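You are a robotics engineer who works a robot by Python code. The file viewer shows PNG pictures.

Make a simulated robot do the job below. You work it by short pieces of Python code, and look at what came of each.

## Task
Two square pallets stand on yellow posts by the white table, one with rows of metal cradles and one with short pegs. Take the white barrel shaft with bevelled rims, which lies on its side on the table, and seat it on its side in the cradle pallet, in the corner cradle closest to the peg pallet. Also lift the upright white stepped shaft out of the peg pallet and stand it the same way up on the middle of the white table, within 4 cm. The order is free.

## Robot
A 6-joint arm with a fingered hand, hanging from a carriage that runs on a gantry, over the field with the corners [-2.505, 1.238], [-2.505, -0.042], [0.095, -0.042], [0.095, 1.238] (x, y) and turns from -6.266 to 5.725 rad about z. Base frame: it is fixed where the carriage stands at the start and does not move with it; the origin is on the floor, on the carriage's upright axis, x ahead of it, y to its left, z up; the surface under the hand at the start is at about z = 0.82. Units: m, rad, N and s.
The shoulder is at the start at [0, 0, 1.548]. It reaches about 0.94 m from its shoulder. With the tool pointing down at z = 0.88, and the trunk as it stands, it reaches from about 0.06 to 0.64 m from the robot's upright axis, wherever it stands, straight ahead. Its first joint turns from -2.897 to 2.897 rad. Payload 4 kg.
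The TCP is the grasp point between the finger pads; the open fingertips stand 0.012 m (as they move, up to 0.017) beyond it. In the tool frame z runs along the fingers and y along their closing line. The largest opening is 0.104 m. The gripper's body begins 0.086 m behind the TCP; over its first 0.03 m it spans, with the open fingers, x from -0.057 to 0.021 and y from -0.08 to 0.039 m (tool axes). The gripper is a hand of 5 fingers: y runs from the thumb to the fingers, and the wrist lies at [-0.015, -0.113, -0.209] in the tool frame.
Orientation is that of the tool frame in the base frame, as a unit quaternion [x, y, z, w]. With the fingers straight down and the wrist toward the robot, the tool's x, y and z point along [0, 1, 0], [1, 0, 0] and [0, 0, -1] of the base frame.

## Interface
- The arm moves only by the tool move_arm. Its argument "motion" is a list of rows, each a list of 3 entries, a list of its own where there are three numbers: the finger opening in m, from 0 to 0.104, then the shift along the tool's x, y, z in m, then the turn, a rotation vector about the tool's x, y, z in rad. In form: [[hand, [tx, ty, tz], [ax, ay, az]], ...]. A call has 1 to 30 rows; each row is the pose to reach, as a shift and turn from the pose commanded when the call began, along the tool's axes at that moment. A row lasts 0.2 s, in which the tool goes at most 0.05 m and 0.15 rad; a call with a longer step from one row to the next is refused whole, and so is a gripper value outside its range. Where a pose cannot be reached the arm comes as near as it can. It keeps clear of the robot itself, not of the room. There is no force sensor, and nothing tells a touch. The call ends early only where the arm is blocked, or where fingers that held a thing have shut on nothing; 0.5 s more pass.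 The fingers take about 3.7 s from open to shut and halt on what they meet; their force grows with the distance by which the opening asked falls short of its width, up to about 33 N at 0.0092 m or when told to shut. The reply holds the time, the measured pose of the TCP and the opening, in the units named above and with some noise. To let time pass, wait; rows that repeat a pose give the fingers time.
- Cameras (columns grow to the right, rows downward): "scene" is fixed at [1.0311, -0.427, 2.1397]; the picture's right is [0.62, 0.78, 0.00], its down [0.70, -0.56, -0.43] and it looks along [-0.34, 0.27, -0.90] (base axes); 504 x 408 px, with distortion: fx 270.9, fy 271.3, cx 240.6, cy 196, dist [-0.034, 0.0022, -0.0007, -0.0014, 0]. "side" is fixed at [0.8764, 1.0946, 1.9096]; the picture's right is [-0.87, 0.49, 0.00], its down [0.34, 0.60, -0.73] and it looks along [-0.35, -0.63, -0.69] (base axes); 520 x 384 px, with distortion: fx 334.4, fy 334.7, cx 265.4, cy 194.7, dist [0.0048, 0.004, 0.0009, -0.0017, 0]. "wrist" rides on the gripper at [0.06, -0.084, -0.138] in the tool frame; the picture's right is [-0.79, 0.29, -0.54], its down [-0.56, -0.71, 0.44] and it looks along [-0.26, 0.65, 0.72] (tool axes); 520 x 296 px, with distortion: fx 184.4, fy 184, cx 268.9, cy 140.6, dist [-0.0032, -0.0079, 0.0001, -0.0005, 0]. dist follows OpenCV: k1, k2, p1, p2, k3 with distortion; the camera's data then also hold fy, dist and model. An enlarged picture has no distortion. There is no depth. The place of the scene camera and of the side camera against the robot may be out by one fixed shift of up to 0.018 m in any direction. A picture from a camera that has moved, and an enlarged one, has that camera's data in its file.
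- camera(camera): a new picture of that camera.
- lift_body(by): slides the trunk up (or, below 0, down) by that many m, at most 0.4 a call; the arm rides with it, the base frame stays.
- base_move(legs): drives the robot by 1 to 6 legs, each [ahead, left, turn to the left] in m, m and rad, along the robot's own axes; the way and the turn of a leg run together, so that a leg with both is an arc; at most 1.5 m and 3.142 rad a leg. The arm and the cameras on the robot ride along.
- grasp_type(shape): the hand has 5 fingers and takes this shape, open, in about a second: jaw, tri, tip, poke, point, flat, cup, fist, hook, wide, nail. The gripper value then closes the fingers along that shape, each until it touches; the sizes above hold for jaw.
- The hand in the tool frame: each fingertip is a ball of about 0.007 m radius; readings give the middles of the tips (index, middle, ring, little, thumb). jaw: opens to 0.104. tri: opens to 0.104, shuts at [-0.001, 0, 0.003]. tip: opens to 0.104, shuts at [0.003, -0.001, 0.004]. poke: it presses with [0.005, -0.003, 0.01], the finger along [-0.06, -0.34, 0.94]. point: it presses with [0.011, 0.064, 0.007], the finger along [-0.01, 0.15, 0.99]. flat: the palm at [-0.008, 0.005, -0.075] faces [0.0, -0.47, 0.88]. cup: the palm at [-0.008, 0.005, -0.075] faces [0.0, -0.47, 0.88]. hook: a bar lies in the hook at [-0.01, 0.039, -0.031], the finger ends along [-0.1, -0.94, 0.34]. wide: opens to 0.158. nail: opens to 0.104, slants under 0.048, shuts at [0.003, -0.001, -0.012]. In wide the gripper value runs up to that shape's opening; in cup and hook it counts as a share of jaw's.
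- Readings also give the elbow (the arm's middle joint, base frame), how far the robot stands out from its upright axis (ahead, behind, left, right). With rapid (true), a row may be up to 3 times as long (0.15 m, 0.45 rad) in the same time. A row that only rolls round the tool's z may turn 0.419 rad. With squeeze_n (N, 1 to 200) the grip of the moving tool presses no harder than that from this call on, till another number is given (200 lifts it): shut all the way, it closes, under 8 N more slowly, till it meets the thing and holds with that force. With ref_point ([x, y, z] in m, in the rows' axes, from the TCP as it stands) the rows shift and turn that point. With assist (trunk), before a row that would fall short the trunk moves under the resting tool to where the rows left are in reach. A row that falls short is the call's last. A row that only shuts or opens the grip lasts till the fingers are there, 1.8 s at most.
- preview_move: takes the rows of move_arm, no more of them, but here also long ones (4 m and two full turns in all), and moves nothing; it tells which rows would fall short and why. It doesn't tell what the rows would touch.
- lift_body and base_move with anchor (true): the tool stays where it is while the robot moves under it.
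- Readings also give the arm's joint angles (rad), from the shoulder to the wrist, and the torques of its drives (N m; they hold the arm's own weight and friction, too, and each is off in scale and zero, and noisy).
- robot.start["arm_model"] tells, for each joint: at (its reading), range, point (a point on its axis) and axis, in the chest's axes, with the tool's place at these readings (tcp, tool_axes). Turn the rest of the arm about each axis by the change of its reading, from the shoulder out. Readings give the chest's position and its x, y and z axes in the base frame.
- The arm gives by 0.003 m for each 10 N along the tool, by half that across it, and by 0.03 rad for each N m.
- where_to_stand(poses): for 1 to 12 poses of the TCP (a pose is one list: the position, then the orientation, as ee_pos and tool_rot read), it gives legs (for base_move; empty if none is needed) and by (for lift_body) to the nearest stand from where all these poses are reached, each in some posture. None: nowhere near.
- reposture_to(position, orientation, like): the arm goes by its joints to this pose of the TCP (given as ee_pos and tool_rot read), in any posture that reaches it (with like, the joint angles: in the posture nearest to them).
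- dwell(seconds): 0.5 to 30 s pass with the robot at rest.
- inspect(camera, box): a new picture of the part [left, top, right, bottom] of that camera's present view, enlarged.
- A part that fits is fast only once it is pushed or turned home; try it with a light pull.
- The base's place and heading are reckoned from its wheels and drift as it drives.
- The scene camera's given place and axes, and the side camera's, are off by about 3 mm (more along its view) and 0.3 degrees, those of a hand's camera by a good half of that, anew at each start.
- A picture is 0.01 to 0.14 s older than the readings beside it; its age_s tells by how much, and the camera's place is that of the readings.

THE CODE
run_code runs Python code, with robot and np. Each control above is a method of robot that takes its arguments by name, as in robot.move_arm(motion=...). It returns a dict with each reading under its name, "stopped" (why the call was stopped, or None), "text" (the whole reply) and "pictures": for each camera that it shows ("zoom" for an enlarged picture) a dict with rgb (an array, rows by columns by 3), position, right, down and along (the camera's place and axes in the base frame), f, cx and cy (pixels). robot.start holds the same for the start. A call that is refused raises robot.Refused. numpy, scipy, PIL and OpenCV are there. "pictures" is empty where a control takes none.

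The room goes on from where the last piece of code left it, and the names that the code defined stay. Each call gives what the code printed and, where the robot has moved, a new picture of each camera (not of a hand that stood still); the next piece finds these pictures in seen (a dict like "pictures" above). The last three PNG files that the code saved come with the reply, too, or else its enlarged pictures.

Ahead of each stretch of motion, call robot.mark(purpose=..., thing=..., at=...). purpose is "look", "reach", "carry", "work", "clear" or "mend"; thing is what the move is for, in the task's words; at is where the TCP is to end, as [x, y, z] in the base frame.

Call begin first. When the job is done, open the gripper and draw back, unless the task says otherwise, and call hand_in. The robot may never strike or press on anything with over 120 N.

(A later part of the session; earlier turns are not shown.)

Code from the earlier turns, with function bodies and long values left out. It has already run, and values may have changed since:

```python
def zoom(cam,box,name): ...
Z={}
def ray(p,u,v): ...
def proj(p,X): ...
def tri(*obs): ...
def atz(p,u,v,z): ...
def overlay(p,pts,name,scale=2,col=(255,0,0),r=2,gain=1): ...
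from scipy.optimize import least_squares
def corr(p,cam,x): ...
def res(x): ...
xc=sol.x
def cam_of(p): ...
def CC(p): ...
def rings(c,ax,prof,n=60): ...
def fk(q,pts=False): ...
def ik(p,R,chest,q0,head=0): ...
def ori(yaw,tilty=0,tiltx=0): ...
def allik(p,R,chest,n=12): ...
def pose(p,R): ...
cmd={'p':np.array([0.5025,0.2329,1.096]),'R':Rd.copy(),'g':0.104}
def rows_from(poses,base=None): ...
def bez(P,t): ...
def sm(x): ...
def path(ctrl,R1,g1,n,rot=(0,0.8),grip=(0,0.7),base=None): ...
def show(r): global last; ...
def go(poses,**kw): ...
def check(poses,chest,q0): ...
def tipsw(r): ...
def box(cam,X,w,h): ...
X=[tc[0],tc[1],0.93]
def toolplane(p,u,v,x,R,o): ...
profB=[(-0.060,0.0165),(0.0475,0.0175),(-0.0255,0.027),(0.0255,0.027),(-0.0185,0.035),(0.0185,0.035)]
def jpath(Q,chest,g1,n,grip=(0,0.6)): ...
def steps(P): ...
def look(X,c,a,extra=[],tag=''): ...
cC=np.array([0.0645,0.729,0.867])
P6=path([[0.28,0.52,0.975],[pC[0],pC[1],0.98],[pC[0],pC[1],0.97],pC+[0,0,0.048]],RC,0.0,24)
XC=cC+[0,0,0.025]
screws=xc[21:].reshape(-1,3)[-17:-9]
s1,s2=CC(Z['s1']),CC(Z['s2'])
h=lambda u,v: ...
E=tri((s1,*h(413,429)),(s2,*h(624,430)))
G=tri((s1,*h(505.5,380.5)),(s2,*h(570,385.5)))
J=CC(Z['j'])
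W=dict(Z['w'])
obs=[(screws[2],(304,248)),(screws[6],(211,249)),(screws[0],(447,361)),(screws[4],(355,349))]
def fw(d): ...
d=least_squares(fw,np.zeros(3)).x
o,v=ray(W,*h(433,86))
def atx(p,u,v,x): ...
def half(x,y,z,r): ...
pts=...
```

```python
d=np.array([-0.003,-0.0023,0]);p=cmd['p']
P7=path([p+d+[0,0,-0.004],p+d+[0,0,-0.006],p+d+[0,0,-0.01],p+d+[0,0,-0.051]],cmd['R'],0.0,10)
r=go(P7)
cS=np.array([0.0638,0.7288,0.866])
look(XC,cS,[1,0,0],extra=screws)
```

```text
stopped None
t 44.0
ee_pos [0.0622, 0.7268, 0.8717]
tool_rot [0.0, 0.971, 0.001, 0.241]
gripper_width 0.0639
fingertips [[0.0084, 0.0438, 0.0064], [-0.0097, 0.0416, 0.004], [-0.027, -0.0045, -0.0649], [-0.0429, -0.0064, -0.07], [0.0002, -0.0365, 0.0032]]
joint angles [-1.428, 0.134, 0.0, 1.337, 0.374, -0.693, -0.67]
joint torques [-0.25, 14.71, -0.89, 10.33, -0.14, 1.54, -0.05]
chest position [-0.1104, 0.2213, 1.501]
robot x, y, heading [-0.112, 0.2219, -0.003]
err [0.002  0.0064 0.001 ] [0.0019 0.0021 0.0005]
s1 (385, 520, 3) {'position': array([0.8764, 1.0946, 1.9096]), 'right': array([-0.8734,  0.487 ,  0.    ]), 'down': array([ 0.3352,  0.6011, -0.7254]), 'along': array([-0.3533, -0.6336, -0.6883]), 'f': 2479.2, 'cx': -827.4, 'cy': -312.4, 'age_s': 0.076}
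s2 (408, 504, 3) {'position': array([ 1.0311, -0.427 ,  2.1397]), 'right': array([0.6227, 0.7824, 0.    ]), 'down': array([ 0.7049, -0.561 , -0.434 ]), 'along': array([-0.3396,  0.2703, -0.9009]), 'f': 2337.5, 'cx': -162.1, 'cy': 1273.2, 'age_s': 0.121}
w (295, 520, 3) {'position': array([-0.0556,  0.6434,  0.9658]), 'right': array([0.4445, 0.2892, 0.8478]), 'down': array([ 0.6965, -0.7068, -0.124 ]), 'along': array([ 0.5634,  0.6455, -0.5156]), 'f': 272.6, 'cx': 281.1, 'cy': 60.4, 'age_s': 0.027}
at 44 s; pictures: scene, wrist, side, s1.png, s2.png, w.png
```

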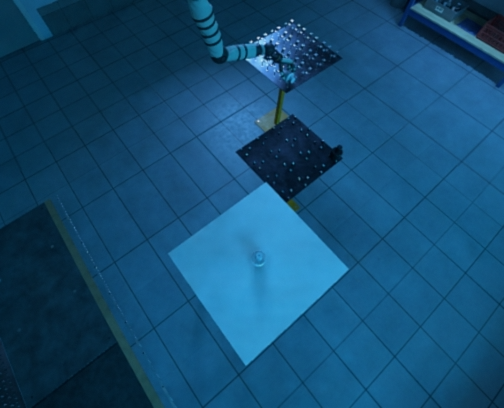

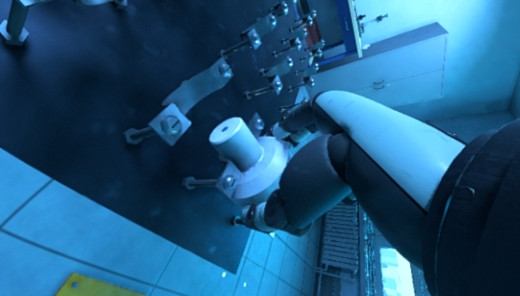

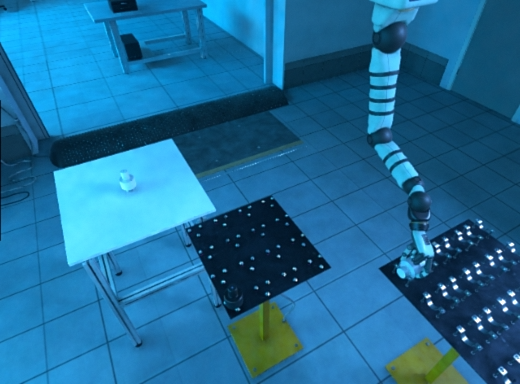

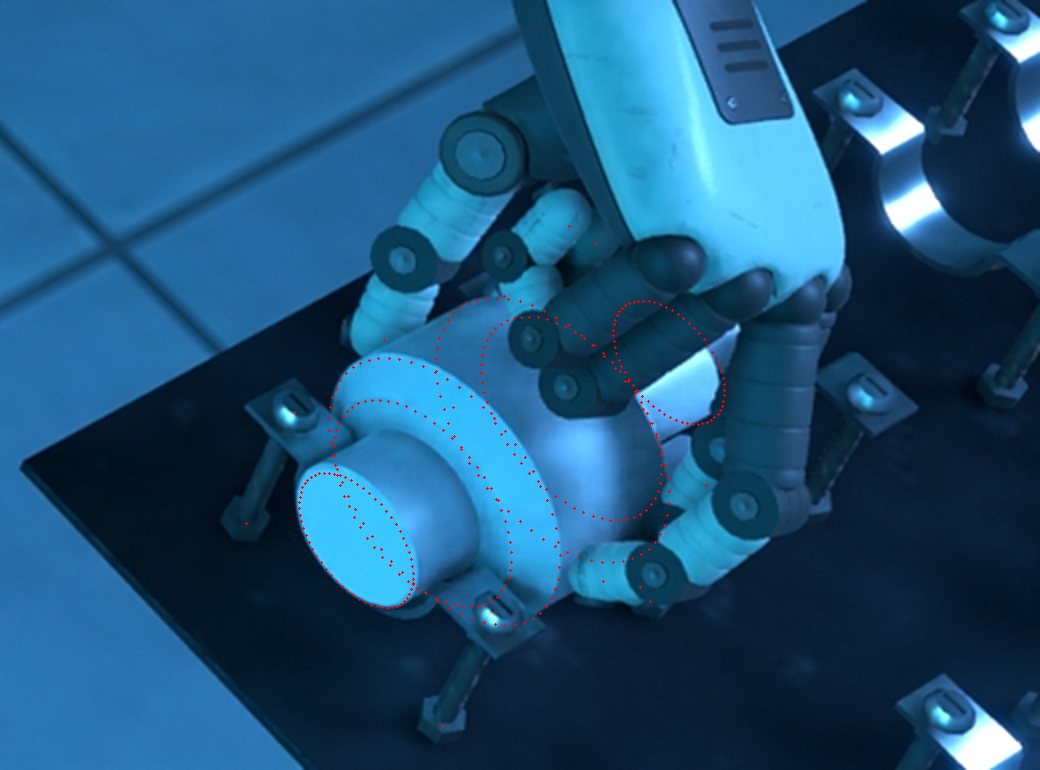

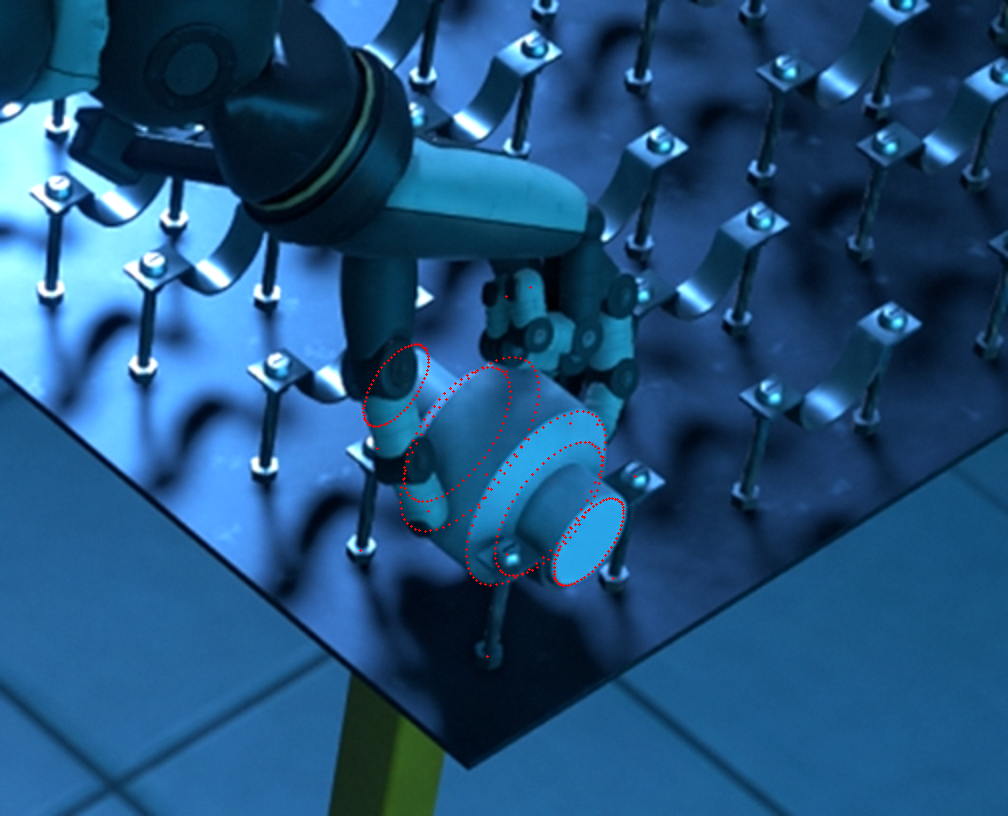

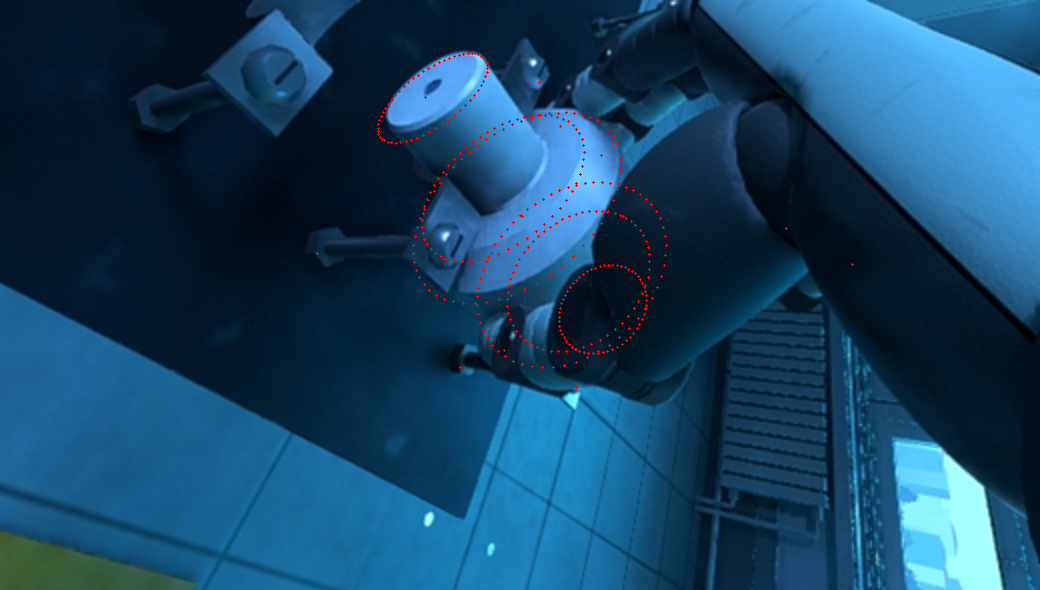

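```python
r=go(path([cmd['p']+[0,0,-0.002]],cmd['R'],0.0,2))
Z['s1']=zoom('side',box('side',XC,70,52),'s1')
```

```text
stopped None
t 44.9
ee_pos [0.061, 0.728, 0.8704]
tool_rot [0.001, 0.971, 0.0, 0.241]
gripper_width 0.0641
fingertips [[0.0089, 0.0441, 0.0065], [-0.0097, 0.0416, 0.004], [-0.027, -0.0045, -0.0649], [-0.0429, -0.0064, -0.07], [-0.0008, -0.0364, 0.0029]]
joint angles [-1.429, 0.136, 0.0, 1.332, 0.372, -0.688, -0.667]
joint torques [0.28, 13.32, -0.83, 8.98, -0.21, 1.22, -0.02]
chest position [-0.1104, 0.2213, 1.501]
robot x, y, heading [-0.112, 0.2219, -0.003]
err [0.0008 0.0076 0.0017] [ 0.0005  0.0021 -0.0019]
s1 (385, 520, 3) {'position': array([0.8764, 1.0946, 1.9096]), 'right': array([-0.8734,  0.487 ,  0.    ]), 'down': array([ 0.3352,  0.6011, -0.7254]), 'along': array([-0.3533, -0.6336, -0.6883]), 'f': 2479.2, 'cx': -827.4, 'cy': -312.4, 'age_s': 0.106}
at 45 s; pictures: scene, wrist, side, s1.png
```

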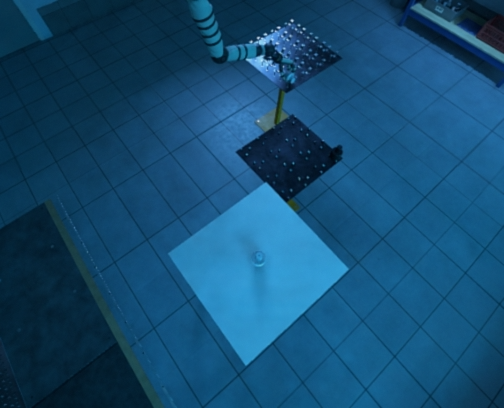

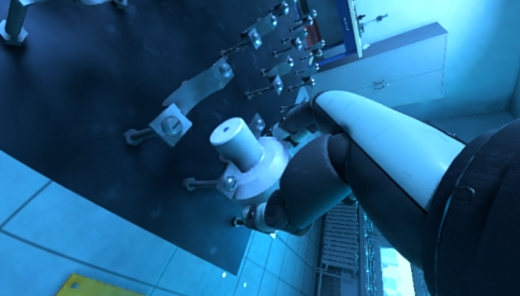

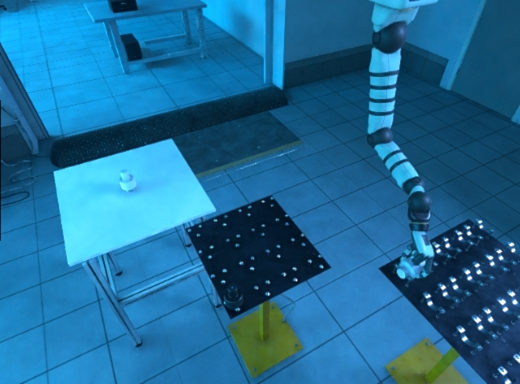

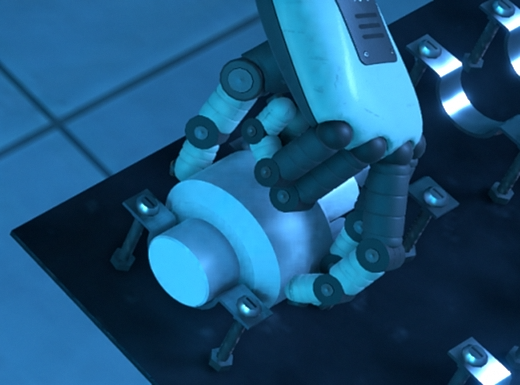

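```python
pE=cmd['p']+[-0.02,-0.02,0.16]
robot.mark(purpose='clear',thing='white barrel shaft',at=pE.tolist())
r=go([(cmd['p'],cmd['R'],0.096)])
P8=path([cmd['p']+[0,0.002,0.07],cmd['p']+[0,0.002,0.1],pE],cmd['R'],0.096,9)
t=robot.preview_move(motion=rows_from(P8))['text'];print(t)
if r['gripper_width']>0.088 and 'every row' in t: r=go(P8)
Z['s1']=zoom('side',box('side',XC,70,52),'s1');Z['s2']=zoom('scene',box('scene',XC,56,46),'s2')
Z['t']=zoom('scene',[150,170,370,375],'t')
```

```text
stopped None
t 46.6
ee_pos [0.0604, 0.7268, 0.8688]
tool_rot [0.0, 0.97, 0.001, 0.241]
gripper_width 0.0963
fingertips [[0.0117, 0.0591, 0.0031], [-0.0097, 0.0546, 0.0032], [-0.0262, -0.0072, -0.0569], [-0.0416, -0.0102, -0.0628], [0.0, -0.0565, 0.002]]
joint angles [-1.429, 0.136, 0.0, 1.326, 0.372, -0.684, -0.665]
joint torques [-0.11, 13.15, -1.02, 8.84, -0.01, 0.98, -0.04]
chest position [-0.1103, 0.2214, 1.501]
robot x, y, heading [-0.112, 0.2219, -0.003]
err [0.0002 0.0064 0.0001] [0.0019 0.0016 0.0005]
every row is in reach
fingertips at the last pose, as now bent (base frame): [[0.035, 0.766, 1.022], [0.054, 0.762, 1.031], [0.04, 0.7, 1.091], [0.051, 0.697, 1.104], [0.043, 0.65, 1.028]]
stopped None
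t 48.9
ee_pos [0.044, 0.7073, 1.0285]
tool_rot [0.001, 0.971, 0.001, 0.241]
gripper_width 0.0944
fingertips [[0.0109, 0.0546, 0.0039], [-0.0097, 0.0546, 0.0032], [-0.0262, -0.0072, -0.0569], [-0.0416, -0.0102, -0.0628], [0.0, -0.0565, 0.002]]
joint angles [-1.564, 0.15, 0.0, 1.85, 0.958, -1.107, -1.22]
joint torques [-0.55, 13.35, -0.82, 8.16, -0.64, 0.9, -0.1]
chest position [-0.1103, 0.2214, 1.501]
robot x, y, heading [-0.112, 0.2219, -0.003]
err [ 0.0038  0.0069 -0.0002] [ 0.0024  0.0021 -0.0015]
s1 (385, 520, 3) {'position': array([0.8764, 1.0946, 1.9096]), 'right': array([-0.8734,  0.487 ,  0.    ]), 'down': array([ 0.3352,  0.6011, -0.7254]), 'along': array([-0.3533, -0.6336, -0.6883]), 'f': 2479.2, 'cx': -827.4, 'cy': -312.4, 'age_s': 0.105}
s2 (408, 504, 3) {'position': array([ 1.0311, -0.427 ,  2.1397]), 'right': array([0.6227, 0.7824, 0.    ]), 'down': array([ 0.7049, -0.561 , -0.434 ]), 'along': array([-0.3396,  0.2703, -0.9009]), 'f': 2337.5, 'cx': -162.1, 'cy': 1273.2, 'age_s': 0.084}
t (408, 504, 3) {'position': array([ 1.0311, -0.427 ,  2.1397]), 'right': array([0.6227, 0.7824, 0.    ]), 'down': array([ 0.7049, -0.561 , -0.434 ]), 'along': array([-0.3396,  0.2703, -0.9009]), 'f': 527.5, 'cx': 212.2, 'cy': 50.9, 'age_s': 0.084}
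at 49 s; pictures: scene, wrist, side, s1.png, s2.png, t.png
```

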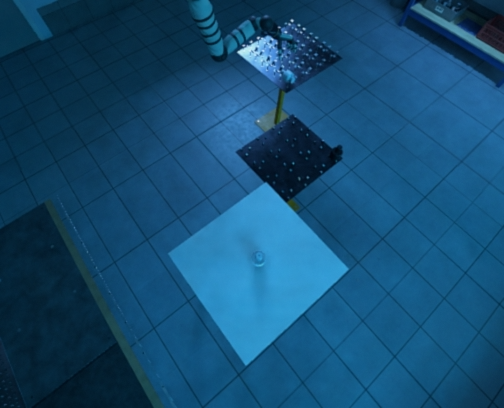

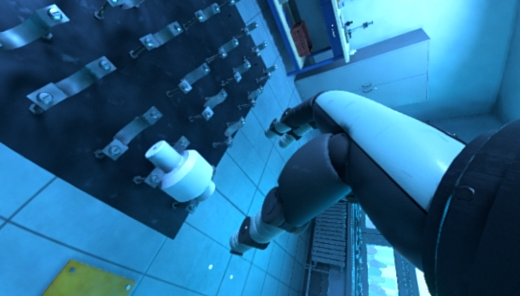

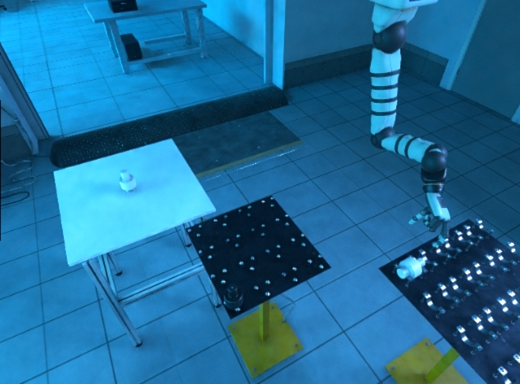

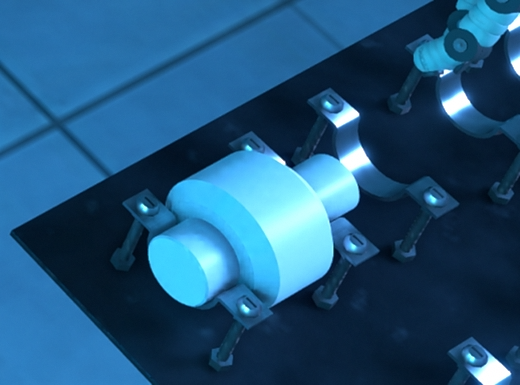

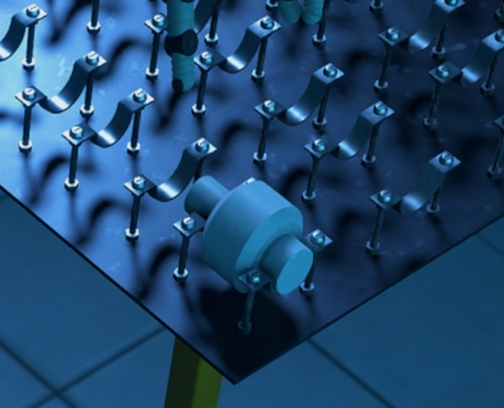

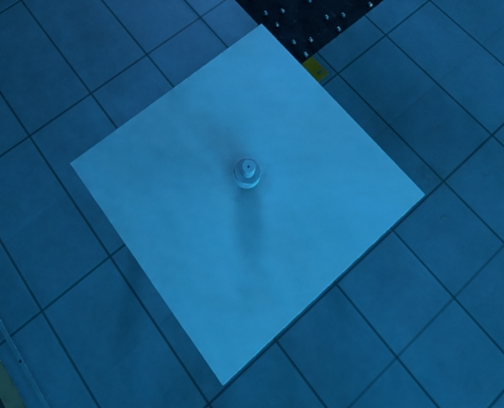

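```python
Tz=CC(Z['t'])
cor=np.array([atz(Tz,*a,0.86) for a in [(262,24),(70,163),(223,385),(425,194)]]);mid=cor.mean(0)
Z['u']=zoom('side',box('side',X,76,56),'u');Z['m2']=zoom('side',[180,185,340,325],'m2')
top=tri((Tz,248.5,166.5),(CC(Z['u']),250.5,151.5));print(mid,top,np.linalg.norm(top[0][:2]-mid[:2]))
overlay(CC(Z['s1']),rings(cS,[1,0,0],profB),'s1',r=1)
```

```text
u (385, 520, 3) {'position': array([0.8764, 1.0946, 1.9096]), 'right': array([-0.8734,  0.487 ,  0.    ]), 'down': array([ 0.3352,  0.6011, -0.7254]), 'along': array([-0.3533, -0.6336, -0.6883]), 'f': 2305.7, 'cx': 1224.6, 'cy': 314.5, 'age_s': 0.105}
m2 (385, 520, 3) {'position': array([0.8764, 1.0946, 1.9096]), 'right': array([-0.8734,  0.487 ,  0.    ]), 'down': array([ 0.3352,  0.6011, -0.7254]), 'along': array([-0.3533, -0.6336, -0.6883]), 'f': 922.0, 'cx': 274.4, 'cy': 26.8, 'age_s': 0.105}
[ 0.8628 -0.2089  0.86  ] (array([ 0.8608, -0.2057,  0.9683]), [0.0003, 0.0003]) 0.0038089296895687306
at 49 s; pictures: u.png, m2.png, s1.png
```

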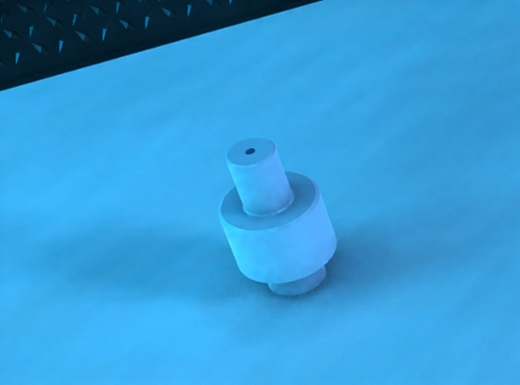

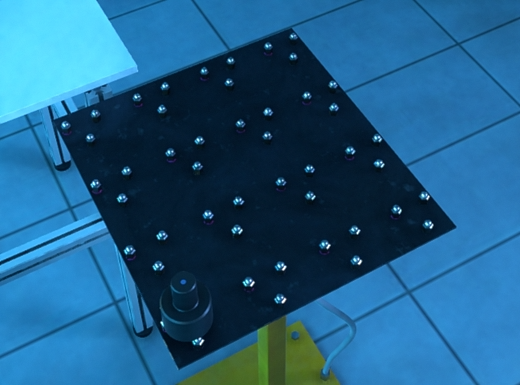

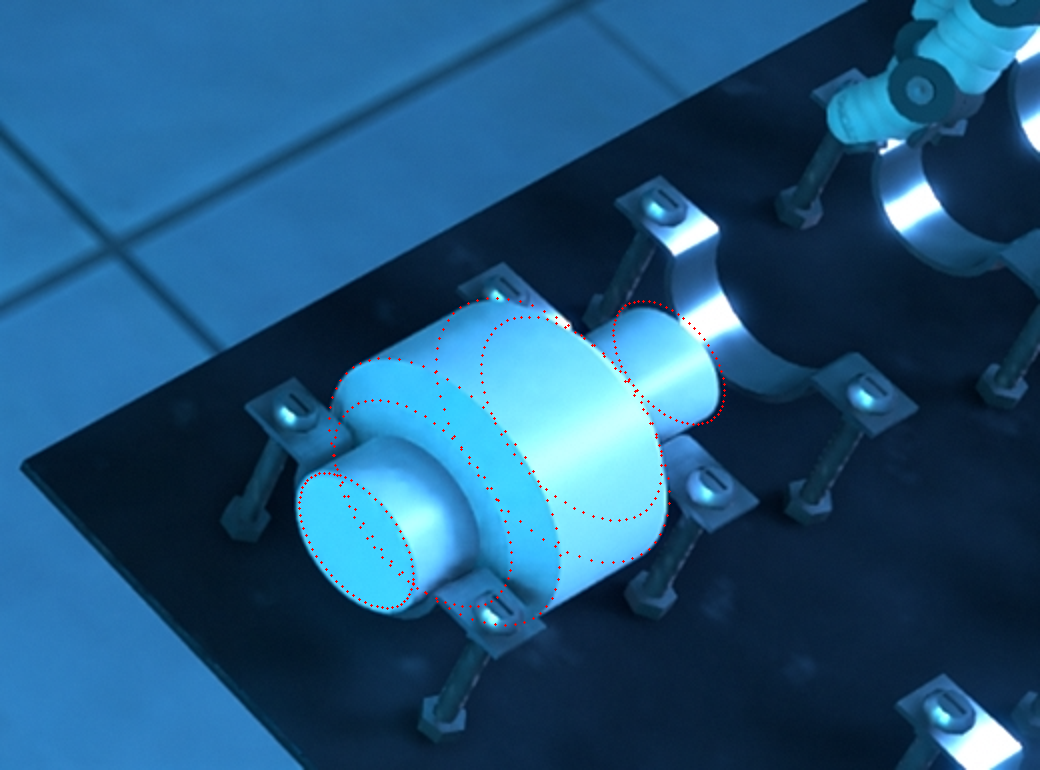

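Request:
hand_in()

```text
Handed in.
```

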